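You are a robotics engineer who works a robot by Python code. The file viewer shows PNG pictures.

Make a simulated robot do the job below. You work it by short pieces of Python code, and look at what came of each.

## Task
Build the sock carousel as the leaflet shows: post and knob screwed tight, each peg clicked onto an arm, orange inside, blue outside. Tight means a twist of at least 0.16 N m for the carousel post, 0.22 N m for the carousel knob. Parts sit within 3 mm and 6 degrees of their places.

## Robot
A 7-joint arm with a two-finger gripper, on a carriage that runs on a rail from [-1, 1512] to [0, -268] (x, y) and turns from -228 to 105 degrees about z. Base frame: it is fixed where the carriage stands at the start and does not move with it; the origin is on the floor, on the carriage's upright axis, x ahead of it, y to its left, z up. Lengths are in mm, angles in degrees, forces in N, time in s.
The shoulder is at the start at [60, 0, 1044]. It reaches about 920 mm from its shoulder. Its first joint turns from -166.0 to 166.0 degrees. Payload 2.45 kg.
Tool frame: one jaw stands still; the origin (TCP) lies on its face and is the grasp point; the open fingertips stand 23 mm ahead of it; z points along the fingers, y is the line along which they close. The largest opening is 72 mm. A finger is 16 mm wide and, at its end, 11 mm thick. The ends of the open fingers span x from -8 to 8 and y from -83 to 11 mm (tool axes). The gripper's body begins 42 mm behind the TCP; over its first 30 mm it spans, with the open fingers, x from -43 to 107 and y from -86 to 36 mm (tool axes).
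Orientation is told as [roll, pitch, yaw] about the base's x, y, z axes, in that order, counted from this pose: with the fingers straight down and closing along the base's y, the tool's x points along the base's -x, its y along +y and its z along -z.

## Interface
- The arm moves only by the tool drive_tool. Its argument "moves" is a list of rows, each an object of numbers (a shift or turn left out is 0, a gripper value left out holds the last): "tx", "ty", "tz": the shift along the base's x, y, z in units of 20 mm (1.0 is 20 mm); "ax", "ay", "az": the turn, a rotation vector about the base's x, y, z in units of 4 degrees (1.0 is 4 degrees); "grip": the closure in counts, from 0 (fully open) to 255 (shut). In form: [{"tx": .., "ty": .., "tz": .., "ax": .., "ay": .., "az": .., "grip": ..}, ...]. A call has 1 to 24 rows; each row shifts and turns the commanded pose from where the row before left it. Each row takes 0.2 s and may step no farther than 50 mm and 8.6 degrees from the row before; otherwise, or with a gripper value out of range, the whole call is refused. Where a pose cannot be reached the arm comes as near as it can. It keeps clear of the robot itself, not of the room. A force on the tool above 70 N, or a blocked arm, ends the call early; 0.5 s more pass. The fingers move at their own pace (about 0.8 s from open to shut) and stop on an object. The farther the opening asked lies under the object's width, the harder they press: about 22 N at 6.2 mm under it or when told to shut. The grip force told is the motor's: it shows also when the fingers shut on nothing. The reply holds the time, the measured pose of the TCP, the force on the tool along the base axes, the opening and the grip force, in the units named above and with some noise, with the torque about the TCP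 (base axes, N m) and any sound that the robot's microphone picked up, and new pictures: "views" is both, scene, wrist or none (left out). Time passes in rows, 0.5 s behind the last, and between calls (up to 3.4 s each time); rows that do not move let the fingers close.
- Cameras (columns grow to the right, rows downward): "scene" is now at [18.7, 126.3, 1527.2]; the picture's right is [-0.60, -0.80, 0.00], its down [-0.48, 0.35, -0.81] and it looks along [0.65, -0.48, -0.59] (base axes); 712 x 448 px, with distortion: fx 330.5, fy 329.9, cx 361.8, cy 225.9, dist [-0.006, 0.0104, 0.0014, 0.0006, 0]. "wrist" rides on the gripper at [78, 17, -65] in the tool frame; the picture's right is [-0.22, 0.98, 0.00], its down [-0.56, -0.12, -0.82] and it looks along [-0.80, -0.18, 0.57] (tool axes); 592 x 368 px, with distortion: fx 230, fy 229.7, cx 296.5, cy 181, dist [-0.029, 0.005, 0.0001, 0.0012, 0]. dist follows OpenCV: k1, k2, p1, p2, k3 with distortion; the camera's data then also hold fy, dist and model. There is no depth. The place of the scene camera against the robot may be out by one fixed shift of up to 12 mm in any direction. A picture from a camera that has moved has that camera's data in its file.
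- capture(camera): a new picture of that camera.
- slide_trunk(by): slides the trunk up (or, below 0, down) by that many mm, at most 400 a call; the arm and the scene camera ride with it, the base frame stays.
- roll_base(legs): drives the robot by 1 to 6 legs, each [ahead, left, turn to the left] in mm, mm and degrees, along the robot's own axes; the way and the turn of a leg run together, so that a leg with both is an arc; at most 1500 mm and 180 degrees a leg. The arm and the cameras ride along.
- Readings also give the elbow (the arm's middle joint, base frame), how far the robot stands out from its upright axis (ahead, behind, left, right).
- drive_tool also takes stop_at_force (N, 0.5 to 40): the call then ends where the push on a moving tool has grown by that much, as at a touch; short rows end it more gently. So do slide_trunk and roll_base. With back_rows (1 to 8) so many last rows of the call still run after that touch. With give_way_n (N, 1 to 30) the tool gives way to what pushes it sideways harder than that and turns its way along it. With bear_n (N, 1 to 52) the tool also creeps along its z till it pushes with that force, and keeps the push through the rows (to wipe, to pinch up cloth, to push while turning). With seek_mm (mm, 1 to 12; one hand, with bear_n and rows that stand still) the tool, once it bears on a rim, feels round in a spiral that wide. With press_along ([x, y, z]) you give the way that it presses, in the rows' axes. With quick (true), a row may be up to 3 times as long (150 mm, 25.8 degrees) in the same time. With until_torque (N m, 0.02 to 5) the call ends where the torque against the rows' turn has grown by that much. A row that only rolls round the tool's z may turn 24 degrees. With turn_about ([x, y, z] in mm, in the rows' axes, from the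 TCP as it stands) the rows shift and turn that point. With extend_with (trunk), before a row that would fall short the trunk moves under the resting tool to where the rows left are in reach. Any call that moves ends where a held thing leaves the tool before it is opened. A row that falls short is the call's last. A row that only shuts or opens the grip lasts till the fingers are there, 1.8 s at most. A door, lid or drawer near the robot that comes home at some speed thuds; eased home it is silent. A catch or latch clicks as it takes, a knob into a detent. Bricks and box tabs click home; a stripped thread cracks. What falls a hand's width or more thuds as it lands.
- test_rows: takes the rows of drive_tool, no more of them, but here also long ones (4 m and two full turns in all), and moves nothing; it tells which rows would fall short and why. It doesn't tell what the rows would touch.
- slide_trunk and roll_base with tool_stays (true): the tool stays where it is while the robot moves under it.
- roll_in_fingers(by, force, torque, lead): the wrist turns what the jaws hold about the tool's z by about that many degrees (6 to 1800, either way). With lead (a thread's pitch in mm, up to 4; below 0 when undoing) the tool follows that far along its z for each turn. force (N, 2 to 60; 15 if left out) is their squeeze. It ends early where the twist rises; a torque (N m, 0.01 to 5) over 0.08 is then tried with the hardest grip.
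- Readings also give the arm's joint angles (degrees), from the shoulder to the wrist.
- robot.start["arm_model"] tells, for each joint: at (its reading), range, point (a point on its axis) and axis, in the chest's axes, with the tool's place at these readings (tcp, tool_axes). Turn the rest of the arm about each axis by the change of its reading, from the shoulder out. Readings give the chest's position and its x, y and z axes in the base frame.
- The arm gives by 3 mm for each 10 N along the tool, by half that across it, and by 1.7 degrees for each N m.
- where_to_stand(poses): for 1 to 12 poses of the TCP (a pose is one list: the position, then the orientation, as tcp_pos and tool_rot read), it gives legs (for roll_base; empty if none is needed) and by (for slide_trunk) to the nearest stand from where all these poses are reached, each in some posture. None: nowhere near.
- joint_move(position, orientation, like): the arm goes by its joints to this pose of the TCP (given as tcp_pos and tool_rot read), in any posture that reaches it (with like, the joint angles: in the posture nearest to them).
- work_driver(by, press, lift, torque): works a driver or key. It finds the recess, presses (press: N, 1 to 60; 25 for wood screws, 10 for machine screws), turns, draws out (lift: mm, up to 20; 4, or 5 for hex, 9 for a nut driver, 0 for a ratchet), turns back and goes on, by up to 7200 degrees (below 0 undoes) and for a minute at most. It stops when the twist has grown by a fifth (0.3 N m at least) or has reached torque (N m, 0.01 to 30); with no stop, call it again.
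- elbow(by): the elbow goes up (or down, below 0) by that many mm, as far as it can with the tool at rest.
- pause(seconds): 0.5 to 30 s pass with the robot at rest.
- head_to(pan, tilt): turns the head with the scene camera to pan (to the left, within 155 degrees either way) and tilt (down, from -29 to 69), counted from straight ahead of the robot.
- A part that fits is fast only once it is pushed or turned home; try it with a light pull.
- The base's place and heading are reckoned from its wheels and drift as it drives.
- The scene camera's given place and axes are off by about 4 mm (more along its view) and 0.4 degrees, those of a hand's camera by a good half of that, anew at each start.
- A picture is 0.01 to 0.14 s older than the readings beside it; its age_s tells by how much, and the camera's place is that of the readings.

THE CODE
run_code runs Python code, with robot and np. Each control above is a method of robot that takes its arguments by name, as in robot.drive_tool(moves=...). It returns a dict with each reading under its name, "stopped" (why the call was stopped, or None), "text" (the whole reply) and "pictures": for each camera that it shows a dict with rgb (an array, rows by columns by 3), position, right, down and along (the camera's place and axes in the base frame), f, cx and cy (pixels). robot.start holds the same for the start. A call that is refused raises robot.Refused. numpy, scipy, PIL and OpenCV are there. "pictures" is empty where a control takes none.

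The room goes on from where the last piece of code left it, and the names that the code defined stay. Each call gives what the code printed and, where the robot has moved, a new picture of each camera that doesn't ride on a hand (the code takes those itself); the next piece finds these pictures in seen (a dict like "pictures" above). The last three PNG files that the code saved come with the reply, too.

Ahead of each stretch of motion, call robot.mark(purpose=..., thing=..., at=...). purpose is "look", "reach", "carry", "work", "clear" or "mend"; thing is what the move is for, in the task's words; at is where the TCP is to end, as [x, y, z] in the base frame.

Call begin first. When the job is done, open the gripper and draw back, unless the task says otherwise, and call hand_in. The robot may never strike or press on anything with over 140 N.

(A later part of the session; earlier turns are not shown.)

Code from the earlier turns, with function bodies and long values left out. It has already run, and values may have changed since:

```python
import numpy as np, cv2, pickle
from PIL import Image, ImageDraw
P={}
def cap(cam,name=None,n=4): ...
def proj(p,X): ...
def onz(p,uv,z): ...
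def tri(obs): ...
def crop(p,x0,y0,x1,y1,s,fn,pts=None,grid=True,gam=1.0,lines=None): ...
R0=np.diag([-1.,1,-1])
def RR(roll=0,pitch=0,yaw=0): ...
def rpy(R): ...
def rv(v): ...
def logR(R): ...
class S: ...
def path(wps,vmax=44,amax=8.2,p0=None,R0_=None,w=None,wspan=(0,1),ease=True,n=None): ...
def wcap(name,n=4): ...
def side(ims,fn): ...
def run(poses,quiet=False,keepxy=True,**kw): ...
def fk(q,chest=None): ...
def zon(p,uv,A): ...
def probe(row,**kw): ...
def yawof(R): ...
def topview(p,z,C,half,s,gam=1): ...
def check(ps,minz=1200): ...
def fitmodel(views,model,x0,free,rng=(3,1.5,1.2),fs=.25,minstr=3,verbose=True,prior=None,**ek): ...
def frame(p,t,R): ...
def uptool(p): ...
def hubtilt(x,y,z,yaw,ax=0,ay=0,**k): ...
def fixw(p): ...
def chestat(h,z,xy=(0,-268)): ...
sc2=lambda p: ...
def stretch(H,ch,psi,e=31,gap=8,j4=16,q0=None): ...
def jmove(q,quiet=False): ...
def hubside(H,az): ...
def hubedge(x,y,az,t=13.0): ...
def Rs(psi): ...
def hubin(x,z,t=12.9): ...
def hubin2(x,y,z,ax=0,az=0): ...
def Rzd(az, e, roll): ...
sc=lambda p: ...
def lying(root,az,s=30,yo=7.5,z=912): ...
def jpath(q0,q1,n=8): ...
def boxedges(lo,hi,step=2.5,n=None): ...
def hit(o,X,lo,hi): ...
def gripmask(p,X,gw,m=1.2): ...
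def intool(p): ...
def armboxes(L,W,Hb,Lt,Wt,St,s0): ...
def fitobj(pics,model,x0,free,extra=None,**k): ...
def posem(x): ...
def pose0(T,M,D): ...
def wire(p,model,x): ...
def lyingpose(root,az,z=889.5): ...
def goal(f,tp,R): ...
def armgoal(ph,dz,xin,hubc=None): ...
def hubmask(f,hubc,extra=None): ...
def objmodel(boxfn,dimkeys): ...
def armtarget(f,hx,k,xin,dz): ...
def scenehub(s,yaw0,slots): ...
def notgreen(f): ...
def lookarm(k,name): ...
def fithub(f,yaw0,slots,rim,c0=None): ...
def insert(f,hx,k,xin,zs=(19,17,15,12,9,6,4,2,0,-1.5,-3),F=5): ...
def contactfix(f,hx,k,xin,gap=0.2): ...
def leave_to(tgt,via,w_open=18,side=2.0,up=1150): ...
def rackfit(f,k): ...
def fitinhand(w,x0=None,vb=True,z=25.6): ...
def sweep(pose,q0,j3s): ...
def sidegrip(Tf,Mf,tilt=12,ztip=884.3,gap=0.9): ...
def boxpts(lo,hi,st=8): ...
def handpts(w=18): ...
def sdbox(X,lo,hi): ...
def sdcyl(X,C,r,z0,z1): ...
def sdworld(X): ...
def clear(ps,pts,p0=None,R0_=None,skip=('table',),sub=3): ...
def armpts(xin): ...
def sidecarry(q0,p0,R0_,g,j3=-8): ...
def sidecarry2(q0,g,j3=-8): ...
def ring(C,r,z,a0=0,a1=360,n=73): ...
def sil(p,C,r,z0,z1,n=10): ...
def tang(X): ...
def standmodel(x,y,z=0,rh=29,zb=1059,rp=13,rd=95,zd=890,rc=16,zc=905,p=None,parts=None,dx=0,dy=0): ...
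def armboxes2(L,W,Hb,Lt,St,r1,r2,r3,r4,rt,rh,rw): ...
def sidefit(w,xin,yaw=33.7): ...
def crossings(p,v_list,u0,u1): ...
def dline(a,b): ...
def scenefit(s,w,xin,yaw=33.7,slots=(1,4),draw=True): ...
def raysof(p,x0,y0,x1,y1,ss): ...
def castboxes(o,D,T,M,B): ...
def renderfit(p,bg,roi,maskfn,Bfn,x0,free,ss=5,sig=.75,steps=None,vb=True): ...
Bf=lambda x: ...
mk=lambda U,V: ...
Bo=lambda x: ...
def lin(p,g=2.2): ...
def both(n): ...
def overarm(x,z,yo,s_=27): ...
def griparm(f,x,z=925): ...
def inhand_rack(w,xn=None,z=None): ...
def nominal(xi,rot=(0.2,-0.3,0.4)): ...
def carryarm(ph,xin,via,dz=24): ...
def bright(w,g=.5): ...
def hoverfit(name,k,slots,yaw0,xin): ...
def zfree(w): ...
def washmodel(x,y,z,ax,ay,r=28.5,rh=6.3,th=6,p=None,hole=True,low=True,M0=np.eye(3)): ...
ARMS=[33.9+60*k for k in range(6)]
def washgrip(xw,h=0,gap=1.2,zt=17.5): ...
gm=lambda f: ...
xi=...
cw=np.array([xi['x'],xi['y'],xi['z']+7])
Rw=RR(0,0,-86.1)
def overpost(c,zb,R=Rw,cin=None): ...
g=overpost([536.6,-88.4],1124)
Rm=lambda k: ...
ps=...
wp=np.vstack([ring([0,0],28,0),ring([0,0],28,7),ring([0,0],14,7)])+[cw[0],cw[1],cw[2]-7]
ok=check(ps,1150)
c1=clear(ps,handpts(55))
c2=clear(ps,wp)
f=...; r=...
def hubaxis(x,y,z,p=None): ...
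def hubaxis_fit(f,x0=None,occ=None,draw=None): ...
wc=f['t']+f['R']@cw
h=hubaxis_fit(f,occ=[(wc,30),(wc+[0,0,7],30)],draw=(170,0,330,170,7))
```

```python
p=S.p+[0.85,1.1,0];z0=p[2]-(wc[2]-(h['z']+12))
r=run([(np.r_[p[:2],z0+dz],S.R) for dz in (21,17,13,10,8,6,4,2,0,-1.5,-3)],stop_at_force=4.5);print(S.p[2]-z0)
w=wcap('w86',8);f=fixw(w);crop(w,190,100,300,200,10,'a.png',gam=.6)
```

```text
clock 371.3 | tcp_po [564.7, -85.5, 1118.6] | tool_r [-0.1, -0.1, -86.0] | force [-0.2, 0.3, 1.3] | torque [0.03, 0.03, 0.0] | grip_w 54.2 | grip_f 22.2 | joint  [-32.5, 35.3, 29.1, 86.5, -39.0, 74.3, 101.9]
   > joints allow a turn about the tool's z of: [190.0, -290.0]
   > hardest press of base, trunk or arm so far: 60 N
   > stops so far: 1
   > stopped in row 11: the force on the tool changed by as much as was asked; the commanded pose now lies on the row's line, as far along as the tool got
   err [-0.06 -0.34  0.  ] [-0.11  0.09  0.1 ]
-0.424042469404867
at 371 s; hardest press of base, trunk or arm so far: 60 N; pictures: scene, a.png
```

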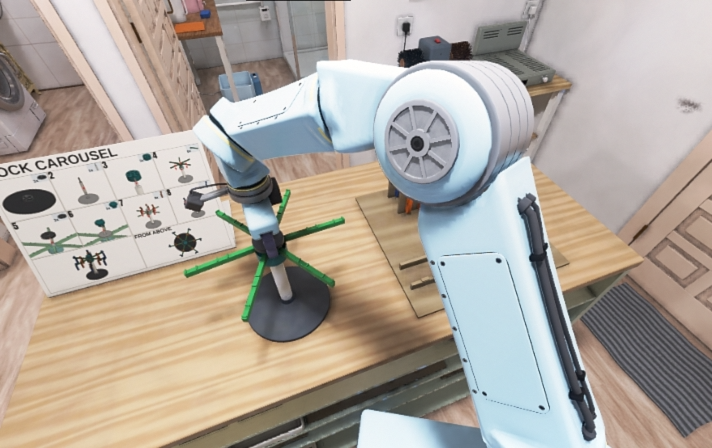

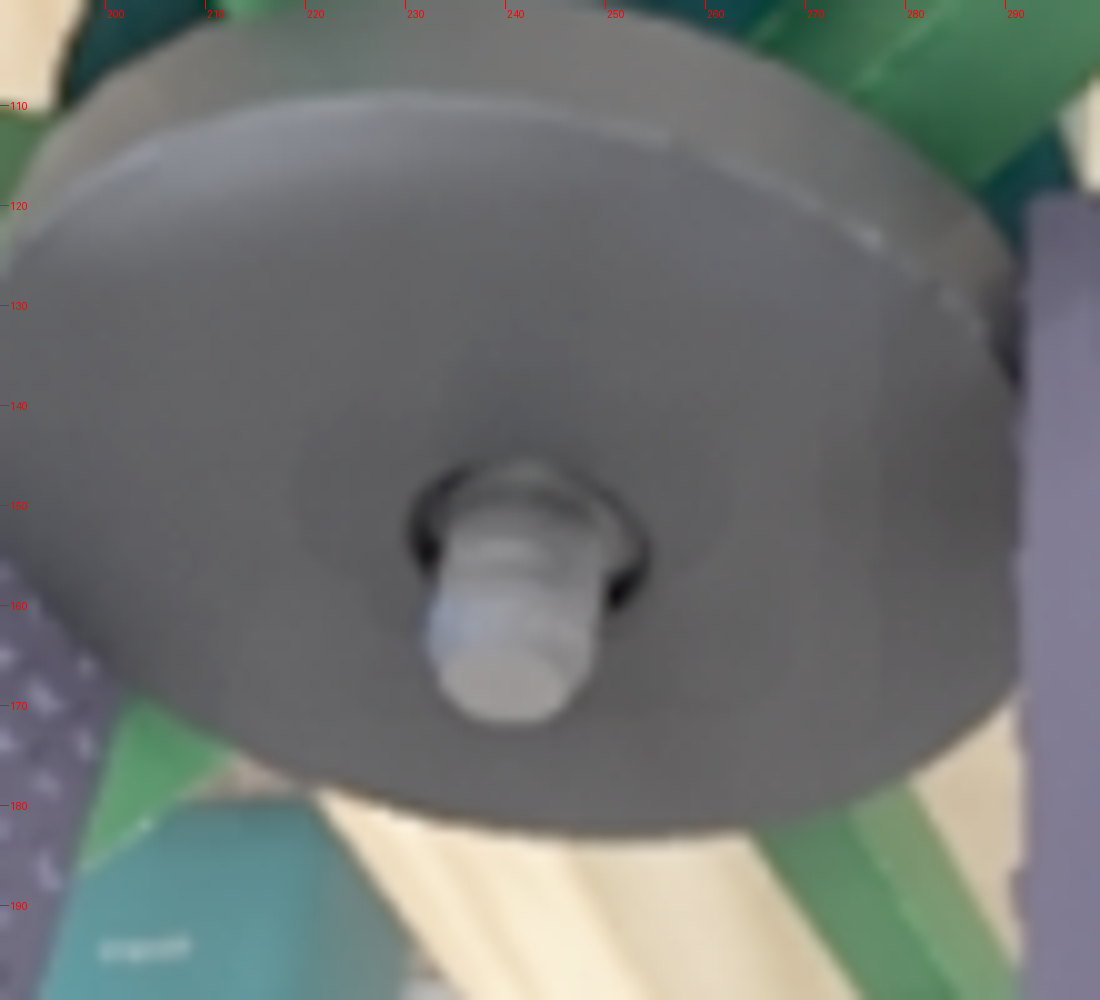

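```python
def knobmodel(x,y,z,yaw,af=34,th=13,p=None,low=True,ax=0,ay=0,M0=np.eye(3)):
    M=rv([ax,ay,0])@M0@rv([0,0,yaw]);T=np.array([x,y,z]);o=(np.array(p['position'])-T)@M;Pn=[];Tn=[]
    for k in range(6):
        a=np.radians(60*k);n=np.array([np.cos(a),np.sin(a),0]);t=np.array([-n[1],n[0],0])
        for s_ in np.linspace(-.2,.2,7):
            Pn.append(n*af/2+t*s_*af);Tn.append(t)
            if low and k in low: Pn.append(n*af/2+t*s_*af-[0,0,th]);Tn.append(t)
    return np.array(Pn)@M.T+T,np.array(Tn)@M.T
f58=fixw(P['w58']);f85=fixw(P['w85']);q82=sc(P['s82'])
V=np.array([onz(f58,uv,910) for uv in ([104.5,62],[116,57.5],[132,68],[135,81],[124,84],[110,77.5])]).reshape(6,3);c=V.mean(0);print(c,np.linalg.norm(V-c,axis=1).round(1),np.degrees(np.arctan2(*(V-c)[:,1::-1].T)).round(0))
yaw0=np.degrees(np.angle(np.exp(6j*np.arctan2(*(V-c)[:,1::-1].T)).sum()))/6+30
xk,e=fitmodel([(p_,dict(p=p_,low=False),None) for p_ in (f58,f85,q82)],knobmodel,dict(x=c[0],y=c[1],z=910,yaw=yaw0,af=34),['x','y','z','yaw','af'],rng=(2,1.5,1))
a=crop(P['w58'],90,40,150,100,8,None,gam=.8,pts=proj(f58,knobmodel(**xk,p=f58,low=range(6))[0]));b=crop(P['w85'],330,172,370,212,12,None,gam=.8,pts=proj(f85,knobmodel(**xk,p=f85,low=False)[0]));c_=crop(P['s82'],416,203,446,233,16,None,gam=.8,pts=proj(q82,knobmodel(**xk,p=q82,low=False)[0]));side([a,b,c_],'a.png')
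for r in S.log:
    if 15<r['clock']<165 and abs(r['tcp_pos'][0]-535)<40 and abs(r['tcp_pos'][1]+88)<40: print(r['clock'],r['tcp_pos'][2],r['tool_rot'][2],r['grip_width'],r['force'][2],r['torque'][2],[round(v) for v in r['joint angles']])
```

```text
[ 635.1  -503.97  910.  ] [19.8 21.4 20.9 19.3 19.4 22.1] [-129.  170.  113.   52.  -10.  -61.]
{'x': 632.43, 'y': -501.21, 'z': 913.8, 'yaw': 17.82, 'af': 35.18} med 0.06 n 126
22.2 1016.7 71.6 24.4 -1.5 0.0 [14, 72, 66, 109, 43, 44, 29]
24.0 1009.3 68.2 24.4 -3.3 -0.08 [14, 72, 66, 108, 43, 44, 28]
25.9 1007.9 78.8 24.4 5.6 -0.01 [14, 72, 66, 108, 42, 44, 28]
28.2 1049.2 -18.6 24.4 -1.5 0.01 [20, 106, 103, 125, 69, -24, 19]
29.5 1053.1 -18.5 24.4 -1.3 -0.02 [18, 106, 106, 115, 123, -30, -28]
37.2 1015.1 -2.7 24.4 -1.9 -0.03 [-16, 63, 24, 87, 25, 105, 4]
38.8 1009.7 -0.4 24.4 0.4 -0.03 [-16, 64, 24, 86, 24, 105, 4]
43.5 1009.6 80.0 24.4 0.3 -0.06 [-16, 65, 24, 86, 23, 106, 4]
45.4 1008.2 33.7 24.4 4.6 -0.06 [-12, 54, 24, 125, 95, 86, -32]
47.3 1008.3 -29.6 24.4 3.2 -0.03 [-31, 57, 33, 136, 147, 135, -74]
48.1 1008.2 -25.0 24.4 0.1 0.0 [-31, 57, 33, 136, 147, 135, -74]
48.8 1008.3 -27.6 24.4 -8.3 0.02 [-30, 57, 33, 136, 147, 135, -74]
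49.5 1008.4 -31.0 41.6 -0.1 0.01 [-30, 57, 33, 135, 147, 135, -74]
52.0 1084.2 -98.1 41.6 0.1 -0.01 [0, 43, 42, 114, 68, 44, 22]
54.2 1108.8 -70.0 41.6 -0.3 0.0 [-46, 32, 4, 89, -22, 69, 76]
55.9 1082.3 -70.0 34.7 0.7 0.0 [-46, 33, 4, 92, -20, 64, 77]
56.4 1081.2 -70.0 34.7 1.0 0.04 [-47, 33, 4, 93, -20, 63, 78]
96.3 1092.0 -79.5 71.8 -1.0 -0.02 [-89, 40, -58, 101, 19, 72, 50]
98.4 1091.6 -75.1 71.8 -0.2 0.0 [-69, 29, -25, 103, -1, 60, 69]
101.6 1091.9 114.8 25.8 0.2 -0.03 [-33, 31, 24, 98, -32, 63, -96]
103.1 1089.3 114.9 10.7 -0.3 0.01 [-33, 32, 24, 97, -32, 64, -96]
104.8 1088.5 14.9 10.7 2.9 -0.05 [-51, 31, 0, 96, -16, 62, -8]
107.5 1087.3 174.9 10.7 2.6 0.03 [-85, 43, -57, 96, 18, 75, 154]
113.1 1086.6 126.0 17.9 0.1 0.02 [-32, 33, 26, 97, -34, 64, -106]
114.5 1087.7 140.0 11.3 0.1 0.0 [-30, 34, 29, 96, -37, 65, -119]
118.1 1086.4 -160.2 10.8 0.9 0.04 [-81, 40, -48, 95, 14, 71, 135]
123.6 1084.9 140.1 17.9 0.2 0.01 [-29, 34, 30, 97, -37, 65, -118]
124.1 1084.8 140.1 11.4 0.6 0.0 [-29, 34, 30, 97, -37, 64, -118]
127.7 1084.8 -160.2 11.1 1.3 0.0 [-80, 39, -48, 96, 14, 70, 136]
133.5 1084.1 140.2 17.8 -0.8 0.0 [-29, 34, 31, 97, -38, 65, -118]
134.1 1084.1 140.2 11.2 -0.1 0.02 [-29, 34, 31, 97, -38, 64, -118]
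136.7 1085.2 -33.0 10.7 0.4 -0.05 [-58, 32, -11, 95, -10, 62, 34]
137.4 1085.2 -37.7 10.7 -0.1 0.07 [-59, 32, -12, 95, -9, 62, 38]
138.1 1085.2 -42.7 10.7 0.5 0.11 [-60, 32, -13, 95, -8, 63, 42]
138.8 1083.1 -47.5 10.7 0.8 0.11 [-60, 33, -15, 95, -8, 63, 46]
139.9 1084.0 -62.9 11.4 0.0 0.12 [-63, 33, -19, 95, -5, 64, 59]
143.5 1074.9 -62.7 24.9 -0.9 0.0 [-62, 34, -18, 94, -5, 63, 59]
144.1 1075.6 -68.2 24.9 0.5 0.24 [-63, 35, -20, 94, -4, 63, 63]
144.5 1075.2 -72.2 25.0 0.3 0.27 [-64, 35, -21, 94, -3, 63, 66]
at 371 s; hardest press of base, trunk or arm so far: 60 N; pictures: a.png
```

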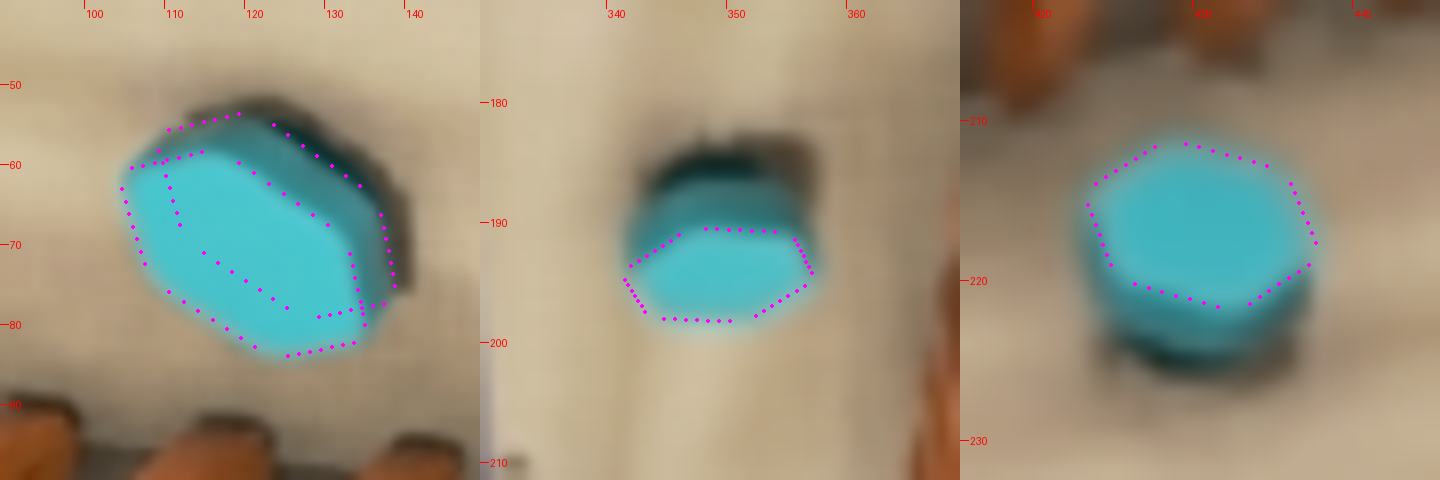

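```python
crop(P['w58'],0,70,210,190,6,'a.png',gam=.7)
crop(P['s82'],380,140,490,235,11,'b.png',gam=.7)
crop(P['w85'],340,140,460,260,9,'c.png',gam=.7)
t,R,pts,axs=fk(S.last['joint angles']);print(((pts-t)@R).round(1)[-3:],(axs@R).round(2)[-1])
```

```text
[[-106.1 -165.3 -281.5]
 [   0.     0.1 -181.6]
 [   0.     0.1 -111.6]] [-0.  0.  1.]
at 371 s; hardest press of base, trunk or arm so far: 60 N; pictures: a.png, b.png, c.png
```

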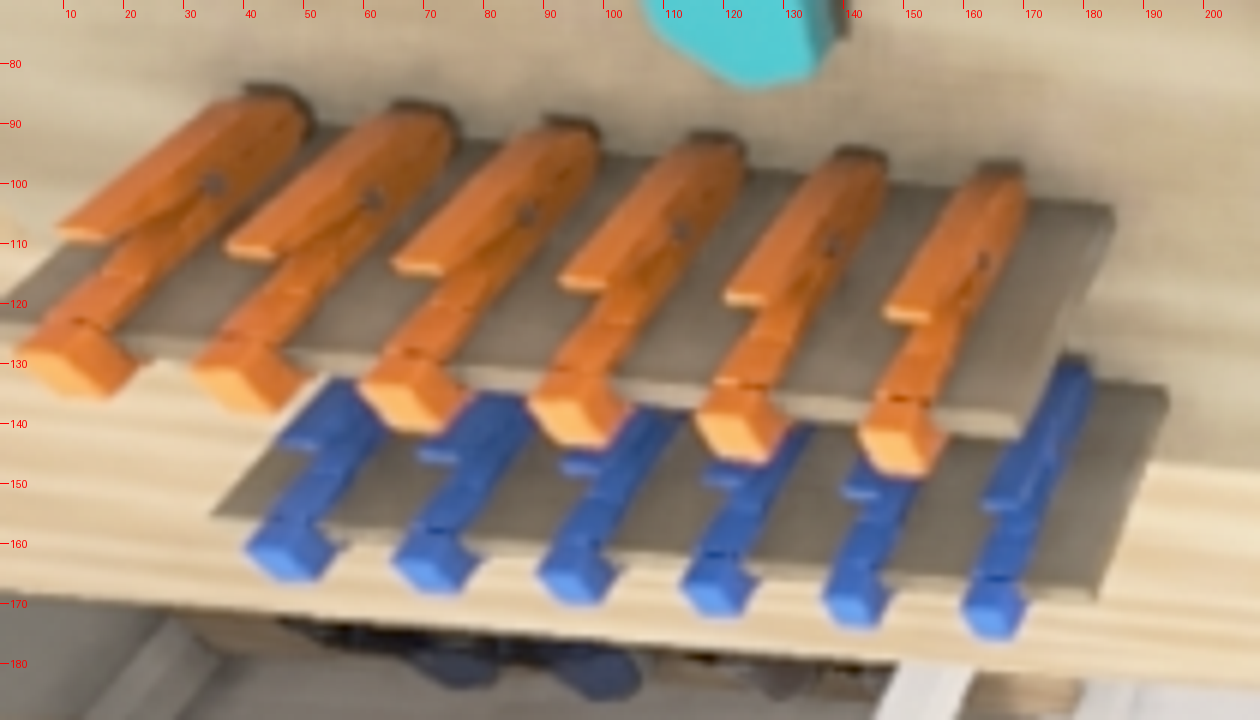

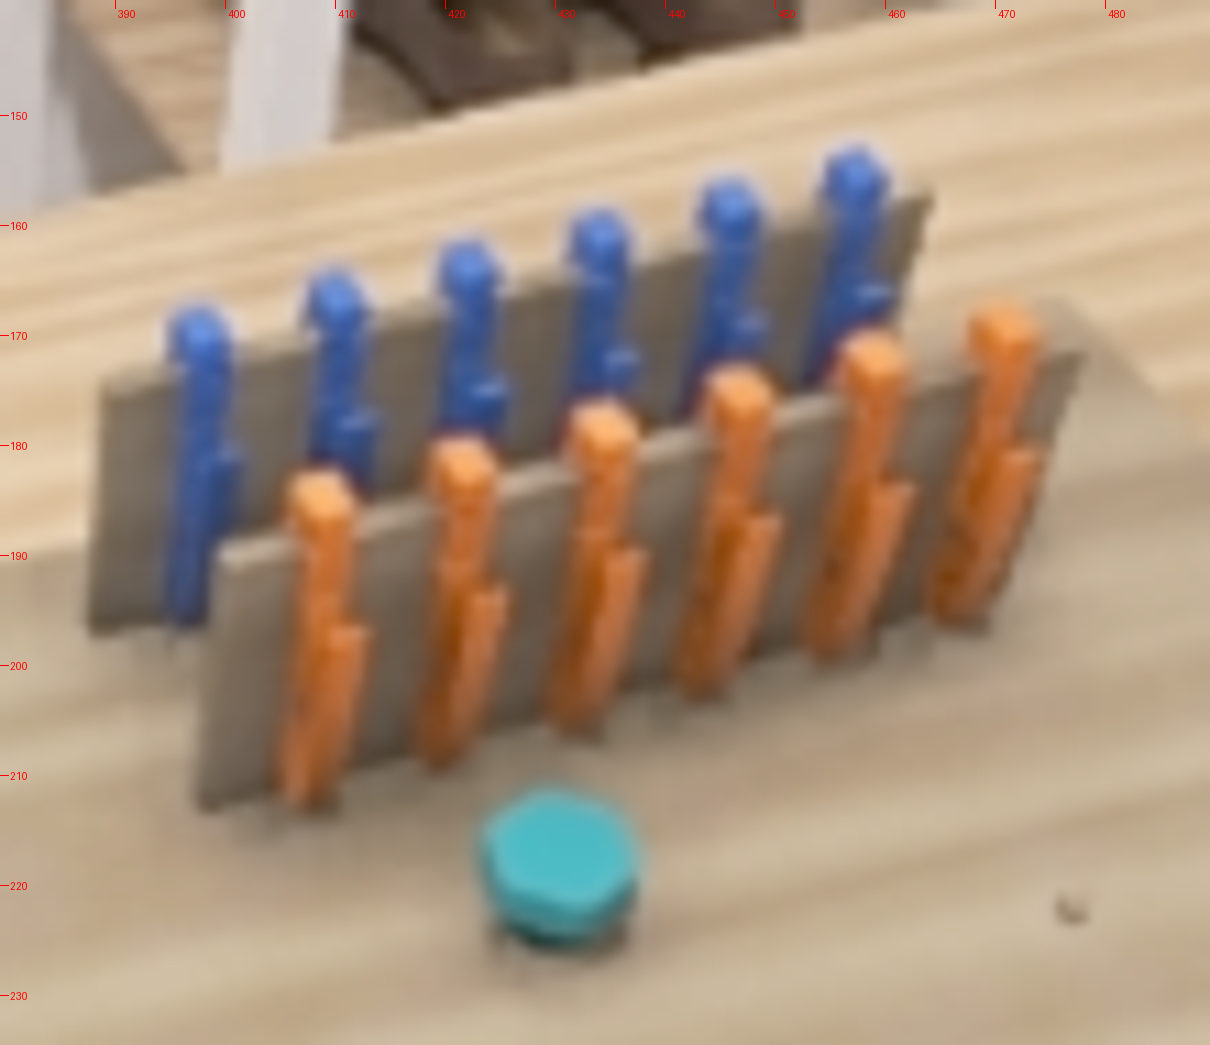

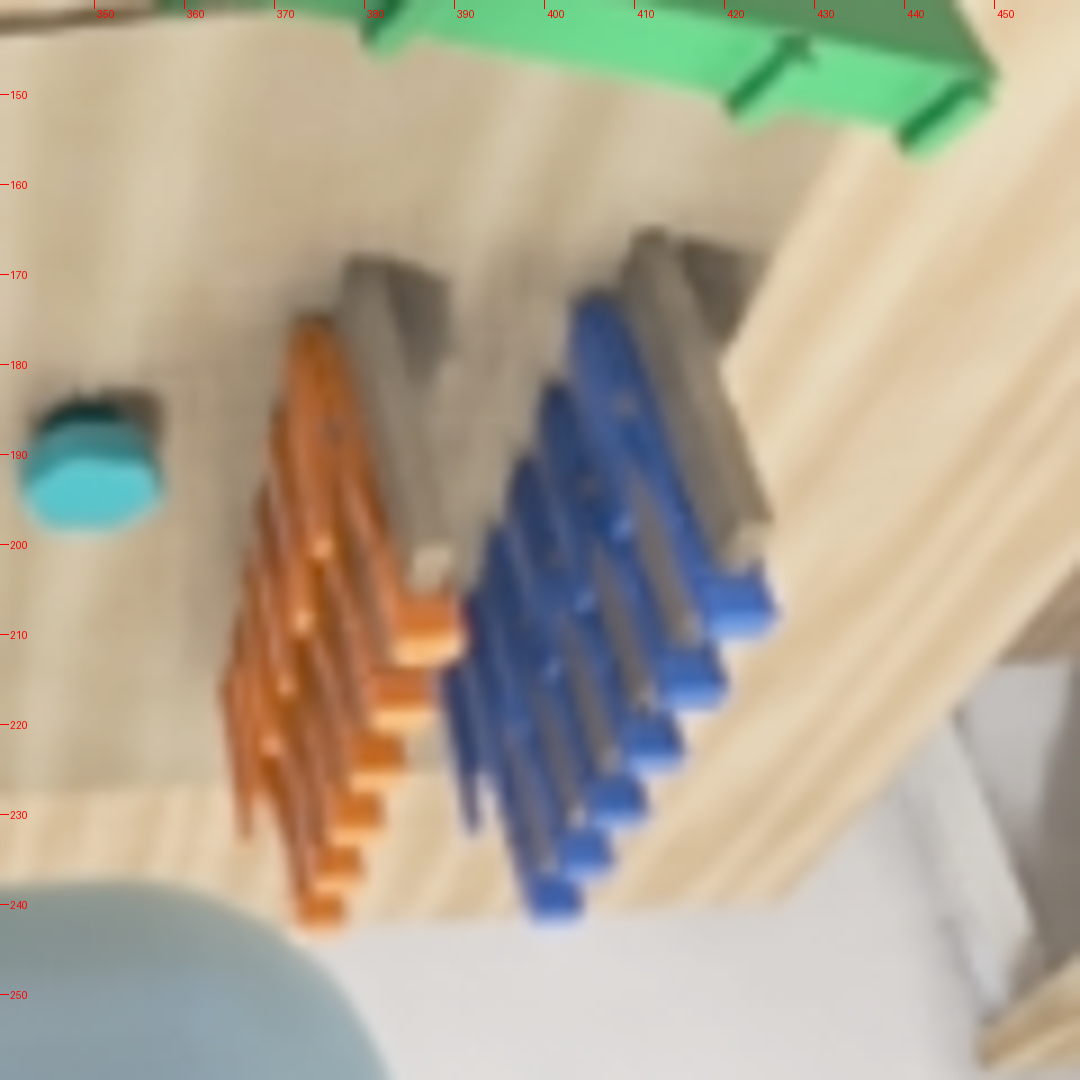

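```python
print('lever',tri([(f58,[150.5,122]),(f85,[375.3,200.3]),(q82,[411.3,196.7])]))
print('head',tri([(f58,[148.7,144.5]),(f85,[386.7,212]),(q82,[409,184.3])]))
print('head5',tri([(f58,[9.5,131.5]),(q82,[470.7,168.7])]))
print('blue',tri([(f58,[164.5,173.5]),(f85,[421.5,209.3]),(q82,[397.5,169.3])]))
print('blue5',tri([(f58,[46.5,163]),(q82,[457.3,154.7])]))
print('wall corner',tri([(f58,[170,140.5]),(f85,[387.5,201]),(q82,[399.7,189.7])]))
Image.fromarray(P['s82']['rgb'][120:270,510:700]).resize((1140,900),Image.BICUBIC).save('a.png')
crop(P['s74'],180,160,320,270,8,'b.png')
```

```text
lever (array([ 681.46, -462.53,  956.09]), [array([-0.22,  0.04]), array([-0.07, -0.12]), array([-0.09, -0.04])])
head (array([ 698.35, -460.39,  986.27]), [array([-0.46,  0.55]), array([-0.35, -0.45]), array([-0.11, -0.05])])
head5 (array([ 697.68, -648.26,  985.88]), [array([0.2 , 0.29]), array([0.06, 0.16])])
blue (array([ 767.74, -459.52,  985.8 ]), [array([-0.02,  0.05]), array([-0.48, -0.43]), array([-0.05, -0.39])])
blue5 (array([ 769.14, -650.15,  983.85]), [array([0.15, 0.1 ]), array([0.05, 0.08])])
wall corner (array([ 698.3 , -434.4 ,  974.79]), [array([-0.74,  0.63]), array([-0.25, -0.34]), array([-0.24,  0.17])])
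at 371 s; hardest press of base, trunk or arm so far: 60 N; pictures: a.png, b.png
```

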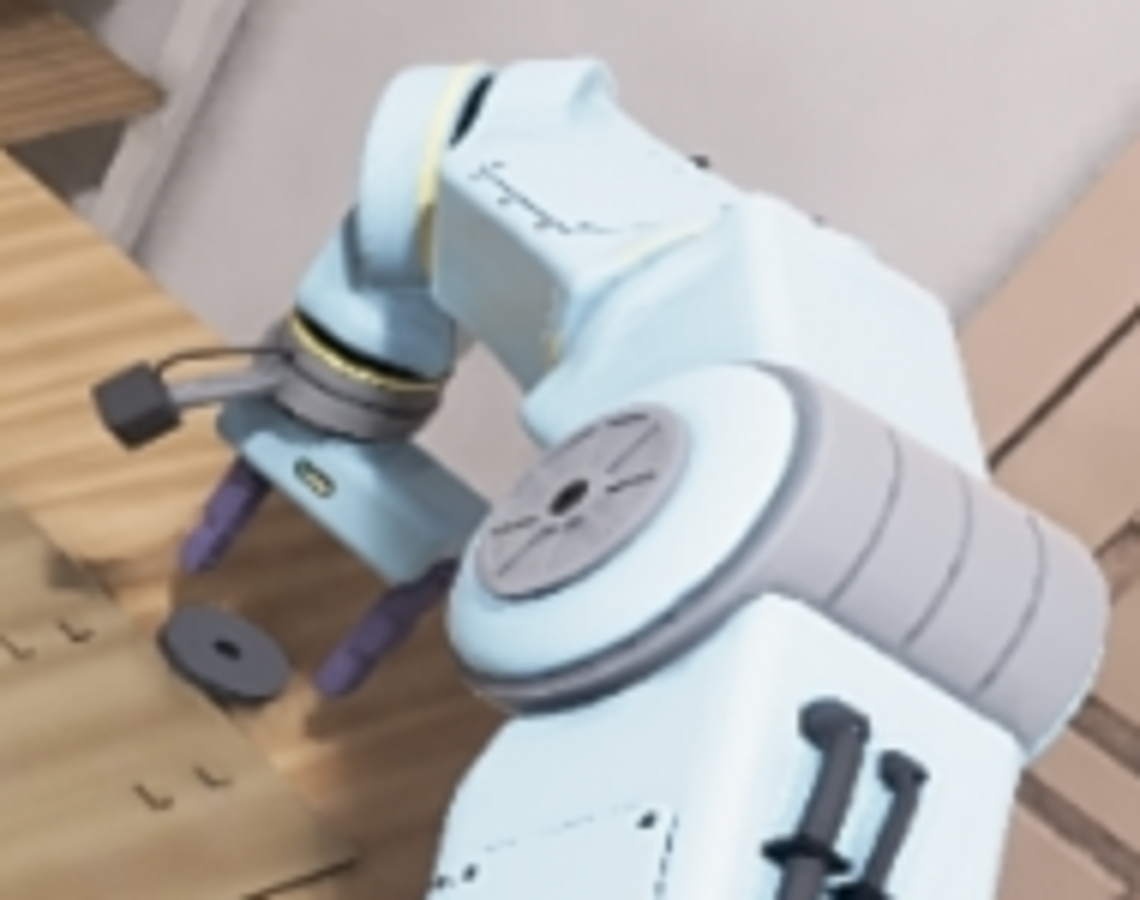

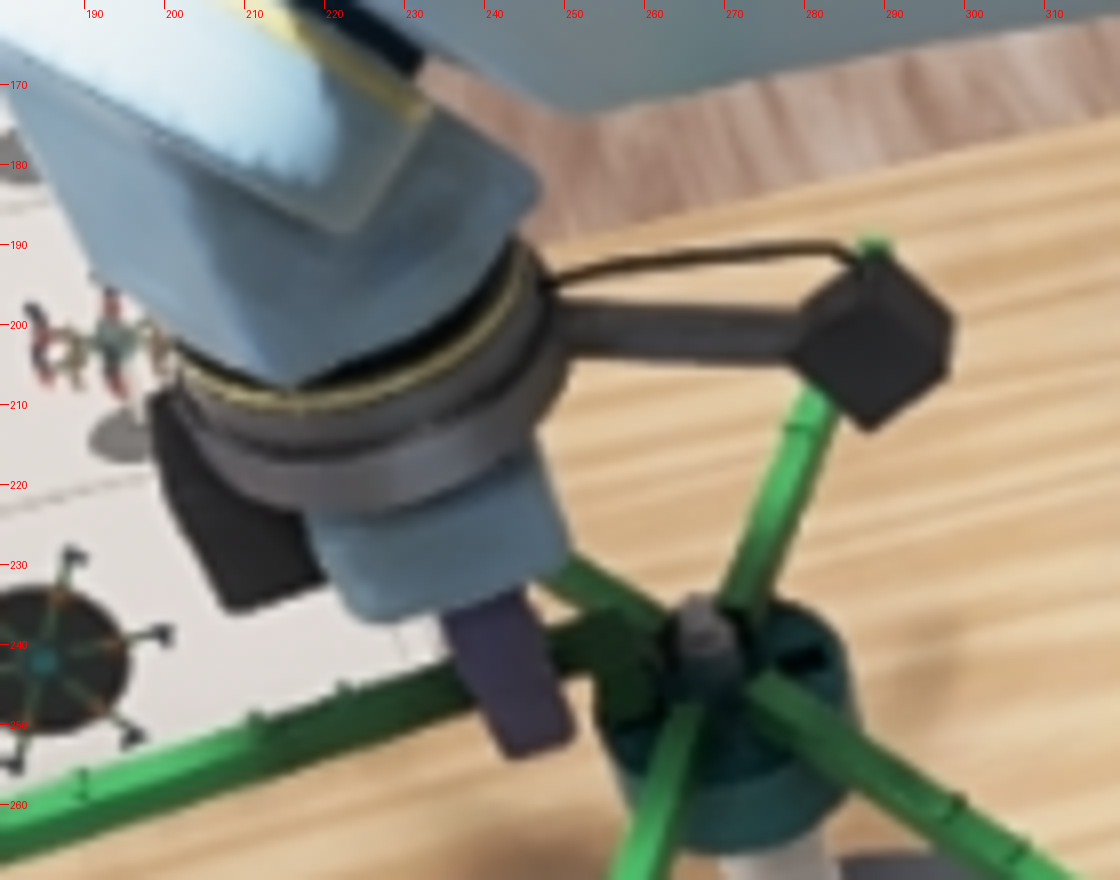

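```python
def knobgrip(xk,h=0,gap=1.2,psi0=-12):
    psi=xk['yaw']-90;psi+=60*np.round((psi0-psi)/60);R=RR(0,0,psi)
    return np.array([xk['x'],xk['y'],xk['z']+6.5+h])+R[:,1]*(xk['af']/2+gap),R
tgt=knobgrip(xk,36,gap=3)
p0,Rb=S.p.copy(),S.R.copy();p1=p0+Rb[:,1]*3
ps0=[(p0,Rb,62),(p1+[0,0,5],Rb)]
Rm=lambda k:rv(logR(tgt[1]@Rb.T)*k)@Rb
ps=ps0+path([(np.r_[p1[:2],1150],Rb),((590,-240,1160),Rm(.4)),((622,-430,1080),Rm(.9)),(tgt[0]+[0,0,55],tgt[1]),tgt],p0=ps0[-1][0],R0_=Rb,w=47,wspan=(.3,.7))
ok=check(ps,1150);c1=clear(ps[4:],handpts(62),*ps[3][:2],skip=('table','pegs'));print(tgt[0],rpy(tgt[1]))
if ok and c1>5:
    robot.mark(purpose='clear',thing='carousel washer',at=[float(v) for v in ps[3][0]])
    r=run(ps[:1],quiet=True)
    robot.mark(purpose='reach',thing='carousel knob',at=[float(v) for v in knobgrip(xk)[0]])
    r=run(ps[1:]);w=wcap('w87',8);f=fixw(w)
    xk2,e=fitmodel([(f,dict(p=f,low=False),gm(f))],knobmodel,xk,['x','y','yaw'],rng=(6,3,2))
    xk2,e=fitmodel([(f,dict(p=f,low=False),gm(f))],knobmodel,xk2,['x','y','yaw','af'],rng=(1.5,1.2))
    crop(w,100,40,480,250,3,'a.png',pts=proj(f,knobmodel(**xk2,p=f,low=range(6))[0]),gam=.7);s=cap('scene','s87',8);crop(s,170,170,370,330,5,'b.png')
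```

```text
rows 16 end q [  8.  57.  35.  79. -53.  65.   1.] | margins [131.  61. 110.  61. 111.  83.  70.] | min|j6| 65.0 | elbow z 1297.0 | err 0.0
clear {'spindle': (36.9, 0), 'arm213': (33.6, 0), 'arm273': (38.4, 2), 'arm333': (33.4, 0)}
[ 636.78 -481.09  956.3 ] [  0.     0.   -12.18]
clock 375.3 | tcp_po [636.1, -481.8, 955.3] | tool_r [-0.2, 0.1, -12.3] | force [-0.2, 0.3, -0.2] | torque [0.0, 0.01, 0.01] | grip_w 47.1 | grip_f 0.1 | joint  [7.9, 57.2, 34.7, 78.7, -53.5, 64.8, 0.9]
   > joints allow a turn about the tool's z of: [290.0, -180.0]
   > hardest press of base, trunk or arm so far: 60 N
   > stops so far: 1
   err [-0.68 -0.71 -1.  ] [-0.17  0.14 -0.12]
{'x': 633.81, 'y': -502.91, 'yaw': 17.8} med 0.61 n 38
{'x': 634.13, 'y': -502.63, 'yaw': 18.01, 'af': 36.08} med 0.07 n 38
at 375 s; hardest press of base, trunk or arm so far: 60 N; pictures: scene, a.png, b.png
```

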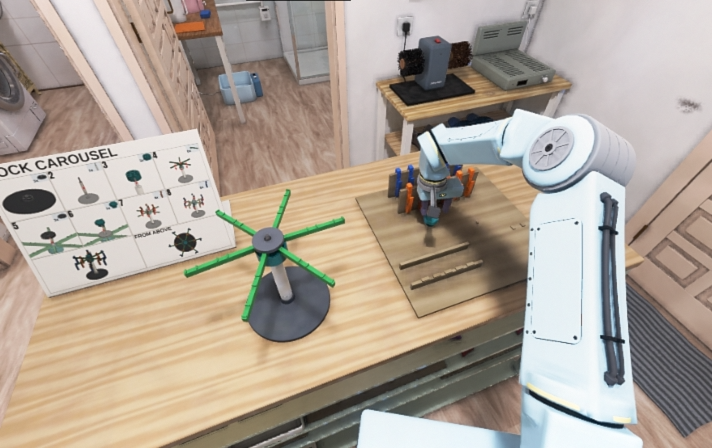

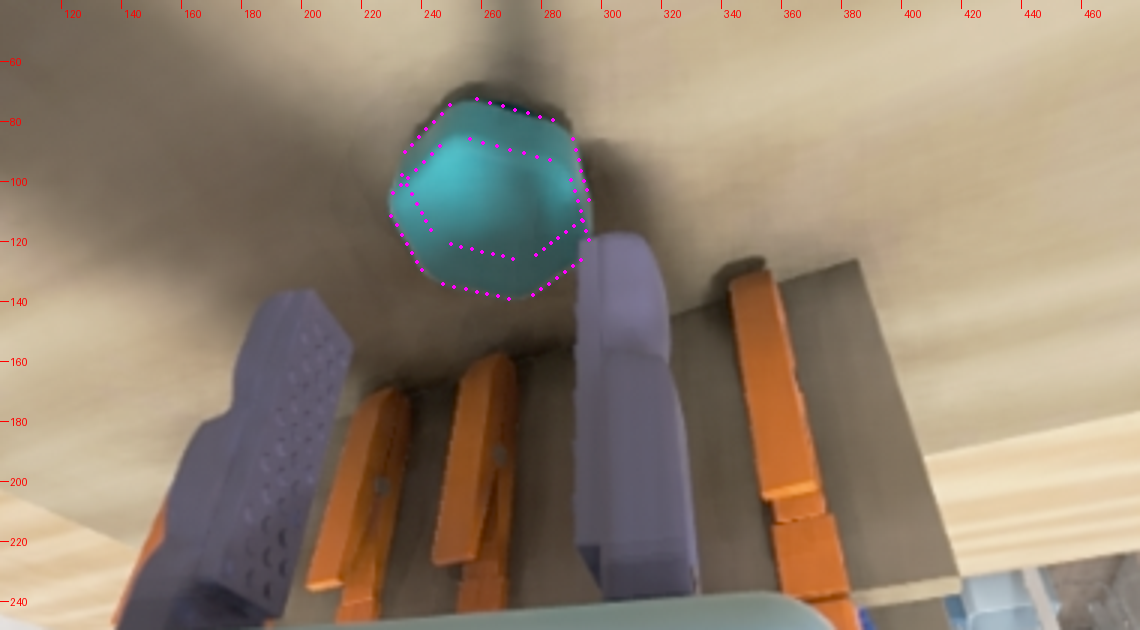

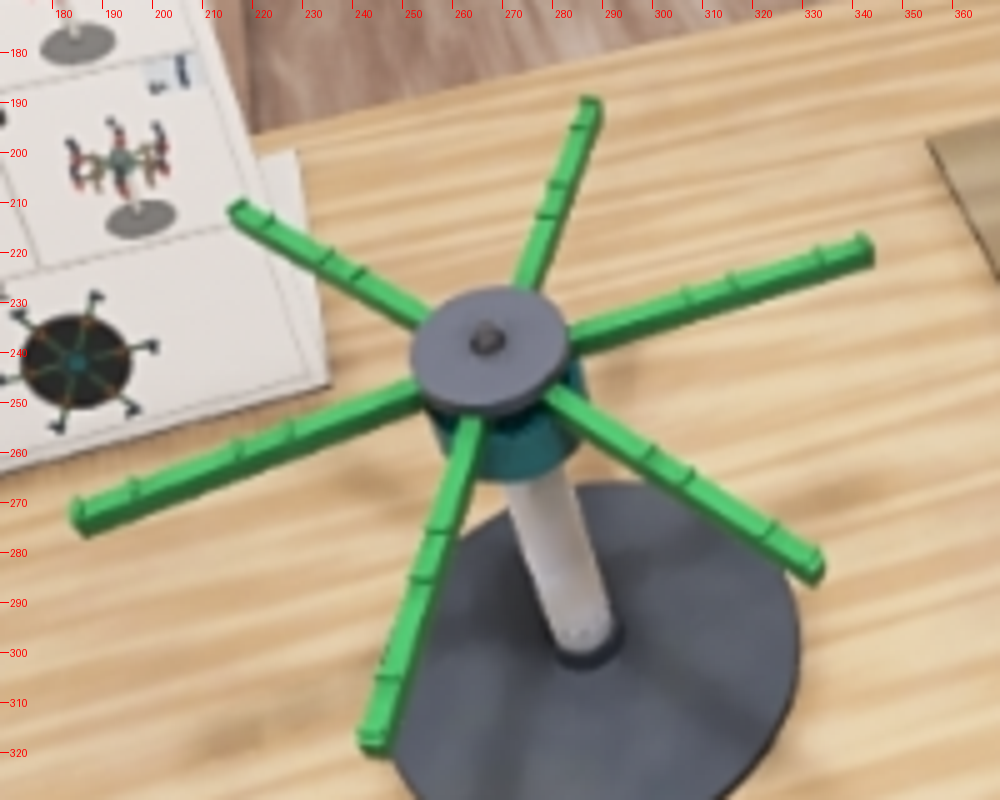

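```python
ps=[goal(f,*knobgrip(xk2,h,gap=1.0)) for h in (22,10,3,0)]
r=run(ps,stop_at_force=5,quiet=True);print(r['stopped'])
if not r['stopped']:
    r=run([(S.p,S.R,0)]);w=wcap('w88',8);f88=fixw(w);zk0=S.p[2]
    if 33<r['grip_width']<37:
        robot.mark(purpose='carry',thing='carousel knob',at=[522,-100,1145])
        r=run([(S.p+[0,0,10],S.R),(S.p+[-2,0,32],S.R)])
        w=wcap('w89',8);fi=intool(w);fi['gw']=w['gw']
        xi0=dict(x=0,y=-17.4,z=6.5,yaw=30,af=36,th=13,ax=0,ay=0,M0=R0)
        xi,e=fitmodel([(fi,dict(p=fi,low=False),gm(fi))],knobmodel,xi0,['x','y'],rng=(5,3,2));xi,e=fitmodel([(fi,dict(p=fi,low=False),gm(fi))],knobmodel,xi,['x','y','z','yaw'],rng=(1.5,1.2))
        crop(w,190,80,340,220,7,'a.png',pts=proj(fi,knobmodel(**xi,p=fi,low=range(6))[0]),gam=.7)
```

```text
None
clock 377.9 | tcp_po [640.0, -481.9, 920.2] | tool_r [0.3, 0.0, -11.8] | force [0.2, 0.5, -0.1] | torque [-0.01, 0.03, -0.02] | grip_w 36.4 | grip_f 22.6 | joint  [7.3, 60.5, 33.6, 78.5, -53.7, 61.0, 2.4]
   > mean force: [0.44, -0.01, -0.29]
   > joints allow a turn about the tool's z of: [280.0, -180.0]
   > hardest press of base, trunk or arm so far: 60 N
   > stops so far: 1
   err [1.42 0.17 0.51] [0.11 0.17 0.03]
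clock 378.8 | tcp_po [636.8, -481.4, 952.2] | tool_r [0.3, 0.0, -11.8] | force [0.1, -0.2, -0.6] | torque [0.0, -0.01, -0.01] | grip_w 36.4 | grip_f 21.7 | joint  [7.9, 57.4, 34.3, 78.9, -52.6, 63.8, 0.3]
   > joints allow a turn about the tool's z of: [290.0, -180.0]
   > hardest press of base, trunk or arm so far: 60 N
   > stops so far: 1
   err [0.22 0.67 0.51] [0.11 0.17 0.03]
{'x': -0.6, 'y': -19.45} med 0.56 n 23
{'x': 1.11, 'y': -18.25, 'z': 5.06, 'yaw': 29.54} med 0.07 n 22
at 379 s; hardest press of base, trunk or arm so far: 60 N; pictures: scene, a.png
```

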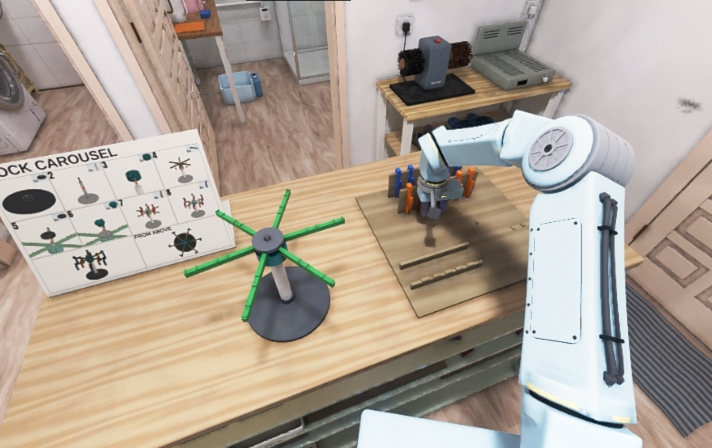

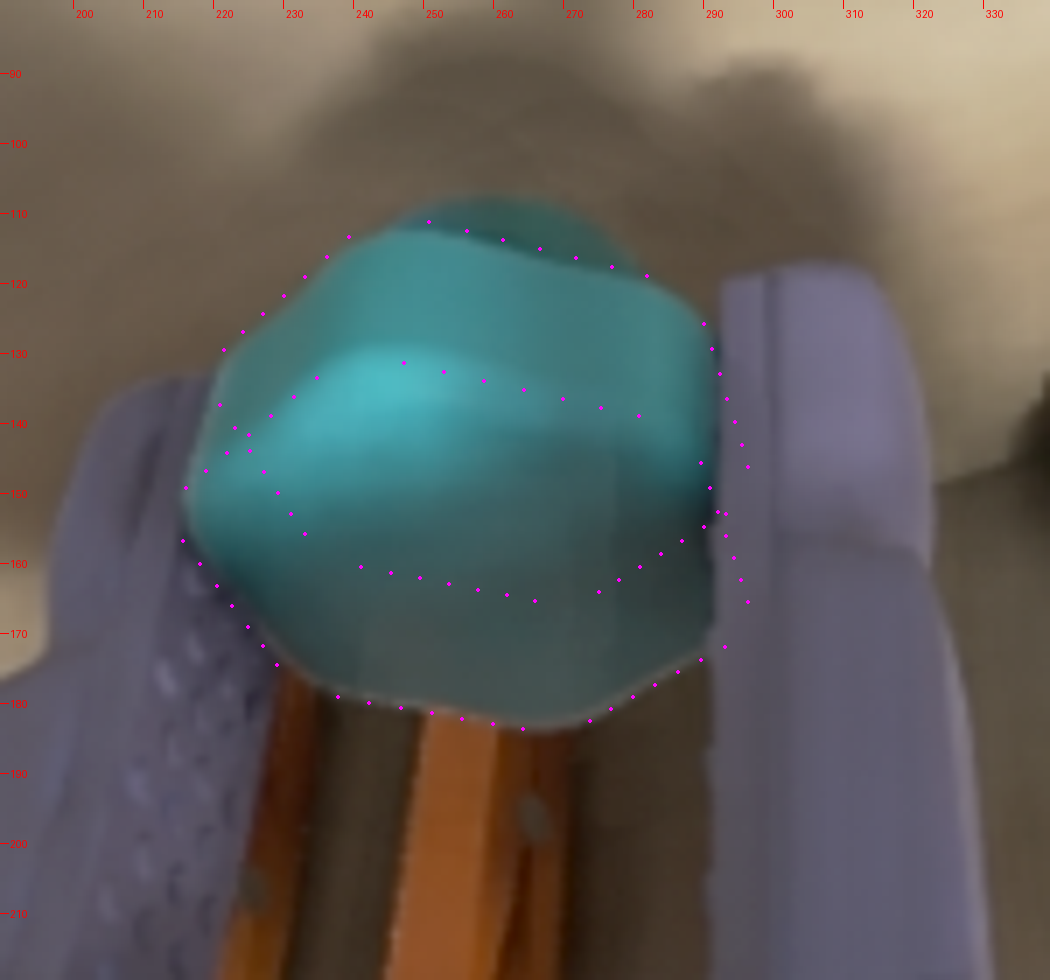

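```python
def lobed(x,y,z,yaw,r0=19.4,a6=1.4,th=13,p=None,rc=11,hc=25.5,M0=np.eye(3),parts=('far','low','collar')):
    M=M0@rv([0,0,yaw]);T=np.array([x,y,z]);o=(np.array(p['position'])-T)@M;a=np.arctan2(o[1],o[0]);Xs=[]
    def out(t0,t1,zz,n): t=a+np.radians(np.linspace(t0,t1,n));r_=r0-a6*np.cos(6*t);return np.c_[r_*np.cos(t),r_*np.sin(t),np.full(n,zz)]
    if 'far' in parts: Xs.append(out(95,265,0,50))
    if 'near' in parts: Xs.append(out(-85,85,0,50))
    if 'low' in parts: Xs.append(out(-75,75,-th,45))
    if 'collar' in parts: Xs.append(ring([0,0],rc,-hc,np.degrees(a)-45,np.degrees(a)+45,14))
    return np.vstack(Xs)@M.T+T,np.vstack([tang(X) for X in Xs])@M.T
f87=fixw(P['w87']);f88=fixw(P['w88'])
xl0=dict(x=634.1,y=-502.6,z=913.8,yaw=18,r0=19.4,a6=1.4,th=13)
vs=[(f87,dict(p=f87,parts=('far','low')),gm(f87)),(f58,dict(p=f58,parts=('far','near','low')),None),(f85,dict(p=f85,parts=('far','near')),None)]
xl,e=fitmodel(vs,lobed,xl0,['x','y','z','yaw','r0','a6','th'],rng=(2,1.5,1.2))
xl,e=fitmodel(vs[:1],lobed,xl,['x','y','z','yaw','a6','th'],rng=(1.5,1.2),prior={'z':(xl['z'],1)})
xi0=dict(xl);xi0.update(x=0,y=-18.2,z=6.3,yaw=30,M0=R0)
xi,e=fitmodel([(fi,dict(p=fi,parts=('far','low')),gm(fi))],lobed,xi0,['x','y'],rng=(3,2))
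for fr in (['x','y','z','yaw'],['x','y','z','yaw','a6','th']): xi2,e=fitmodel([(fi,dict(p=fi,parts=('far','low')),gm(fi))],lobed,xi,fr,rng=(1.5,1.2))
xi3,e=fitmodel([(fi,dict(p=fi,parts=('collar',)),None)],lobed,dict(xi2,rc=11,hc=25.5),['rc','hc'],rng=(4,2,1.2))
print('expected z in hand',f88['t'][2]-xl['z'],'x',(np.array([xl['x'],xl['y'],xl['z']])-f88['t'])@f88['R'])
crop(w,190,80,340,220,7,'a.png',pts=proj(fi,lobed(**xi3,p=fi,parts=('far','near','low','collar'))[0]),gam=.7)
```

```text
{'x': 633.94, 'y': -502.59, 'z': 912.87, 'yaw': 16.78, 'r0': 18.88, 'a6': 0.86, 'th': 11.31} med 0.23 n 334
{'x': 632.92, 'y': -501.6, 'z': 914.97, 'yaw': 18.01, 'a6': 0.88, 'th': 10.53} med 0.07 n 89
{'x': 1.12, 'y': -17.83} med 0.36 n 76
{'x': 2.32, 'y': -17.06, 'z': 4.61, 'yaw': 29.34} med 0.12 n 77
{'x': 1.66, 'y': -17.46, 'z': 5.01, 'yaw': 29.42, 'a6': 0.91, 'th': 11.08} med 0.08 n 77
{'rc': 11.41, 'hc': 24.95} med 0.05 n 14
expected z in hand 4.775926921608743 x [  2.43 -20.68   4.7 ]
at 379 s; hardest press of base, trunk or arm so far: 60 N; pictures: a.png
```

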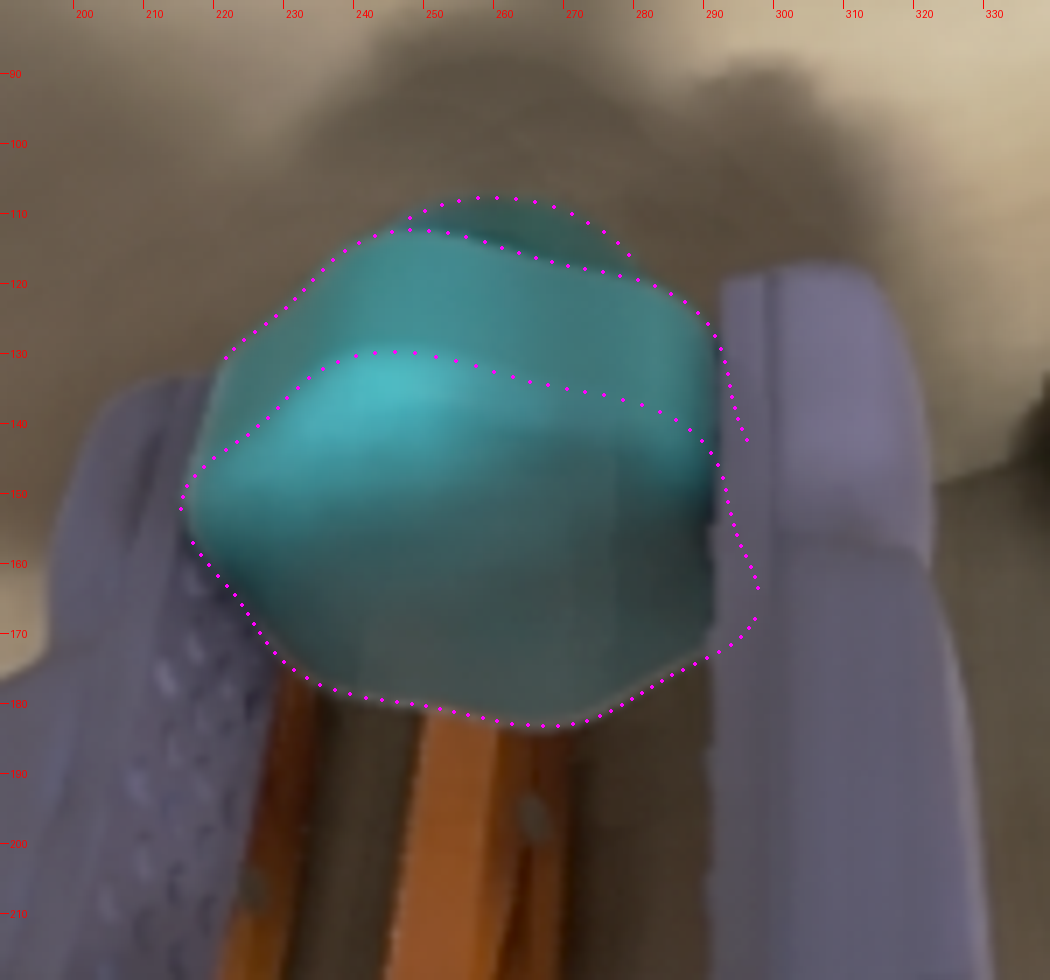

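```python
ck=np.array([0.4,-18.0,31.5])
Rk=RR(0,0,140);g=overpost([536.6,-88.3],1122,Rk,ck);y0=yawof(S.R)
Ry=lambda k:RR(0,0,y0+(140-y0)*k)
ps=path([((625,-470,1030),Ry(.04)),((600,-380,1120),Ry(.3)),((565,-250,1175),Ry(.62)),(g[0]+[0,-12,22],Ry(.95)),g],vmax=32)
kp=np.vstack([ring([0,0],20,6),ring([0,0],20,18),ring([0,0],11.6,31.5),ring([0,0],3,31.5)])+[ck[0],ck[1],0]
ok=check(ps,1150);c1=clear(ps[3:],handpts(37),*ps[2][:2]);c2=clear(ps,kp);print(g[0])
if ok and c1>5 and c2>4:
    r=run(ps)
    w=wcap('w90',8);f=fixw(w);s=cap('scene','s90',8)
    wc=f['t']+f['R']@ck
    crop(w,170,0,380,220,5,'a.png',gam=.7);crop(s,220,180,320,280,10,'b.png',gam=.7)
```

```text
rows 22 end q [  -9.   41.   69.   93.  -66.   88. -109.] | margins [154.  62.  78.  54.  98.  75.  63.] | min|j6| 65.0 | elbow z 1305.0 | err 0.0
clear {'hub': (44.5, 18), 'spindle': (18.7, 18), 'arm33': (31.0, 18), 'arm93': (31.2, 18), 'arm153': (33.0, 18), 'arm213': (31.0, 18), 'arm273': (31.1, 18), 'arm333': (33.5, 18)}
clear {'hub': (36.0, 21), 'spindle': (6.0, 21), 'pegs': (23.0, 0), 'arm33': (22.5, 21), 'arm93': (22.5, 21), 'arm153': (22.6, 21), 'arm213': (22.6, 21), 'arm273': (22.5, 21), 'arm333': (22.5, 21)}
[ 524.72 -101.83 1153.5 ]
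clock 383.6 | tcp_po [523.7, -101.7, 1151.6] | tool_r [0.1, 0.2, 139.8] | force [-0.8, 0.1, 0.5] | torque [-0.01, 0.01, 0.03] | grip_w 36.4 | grip_f 22.1 | joint  [-9.3, 41.4, 68.5, 93.6, -65.6, 87.1, -108.8]
   > joints allow a turn about the tool's z of: [310.0, -60.0]
   > hardest press of base, trunk or arm so far: 60 N
   > stops so far: 1
   err [-1.02  0.13 -1.9 ] [-0.21 -0.09 -0.2 ]
at 384 s; hardest press of base, trunk or arm so far: 60 N; pictures: scene, a.png, b.png
```

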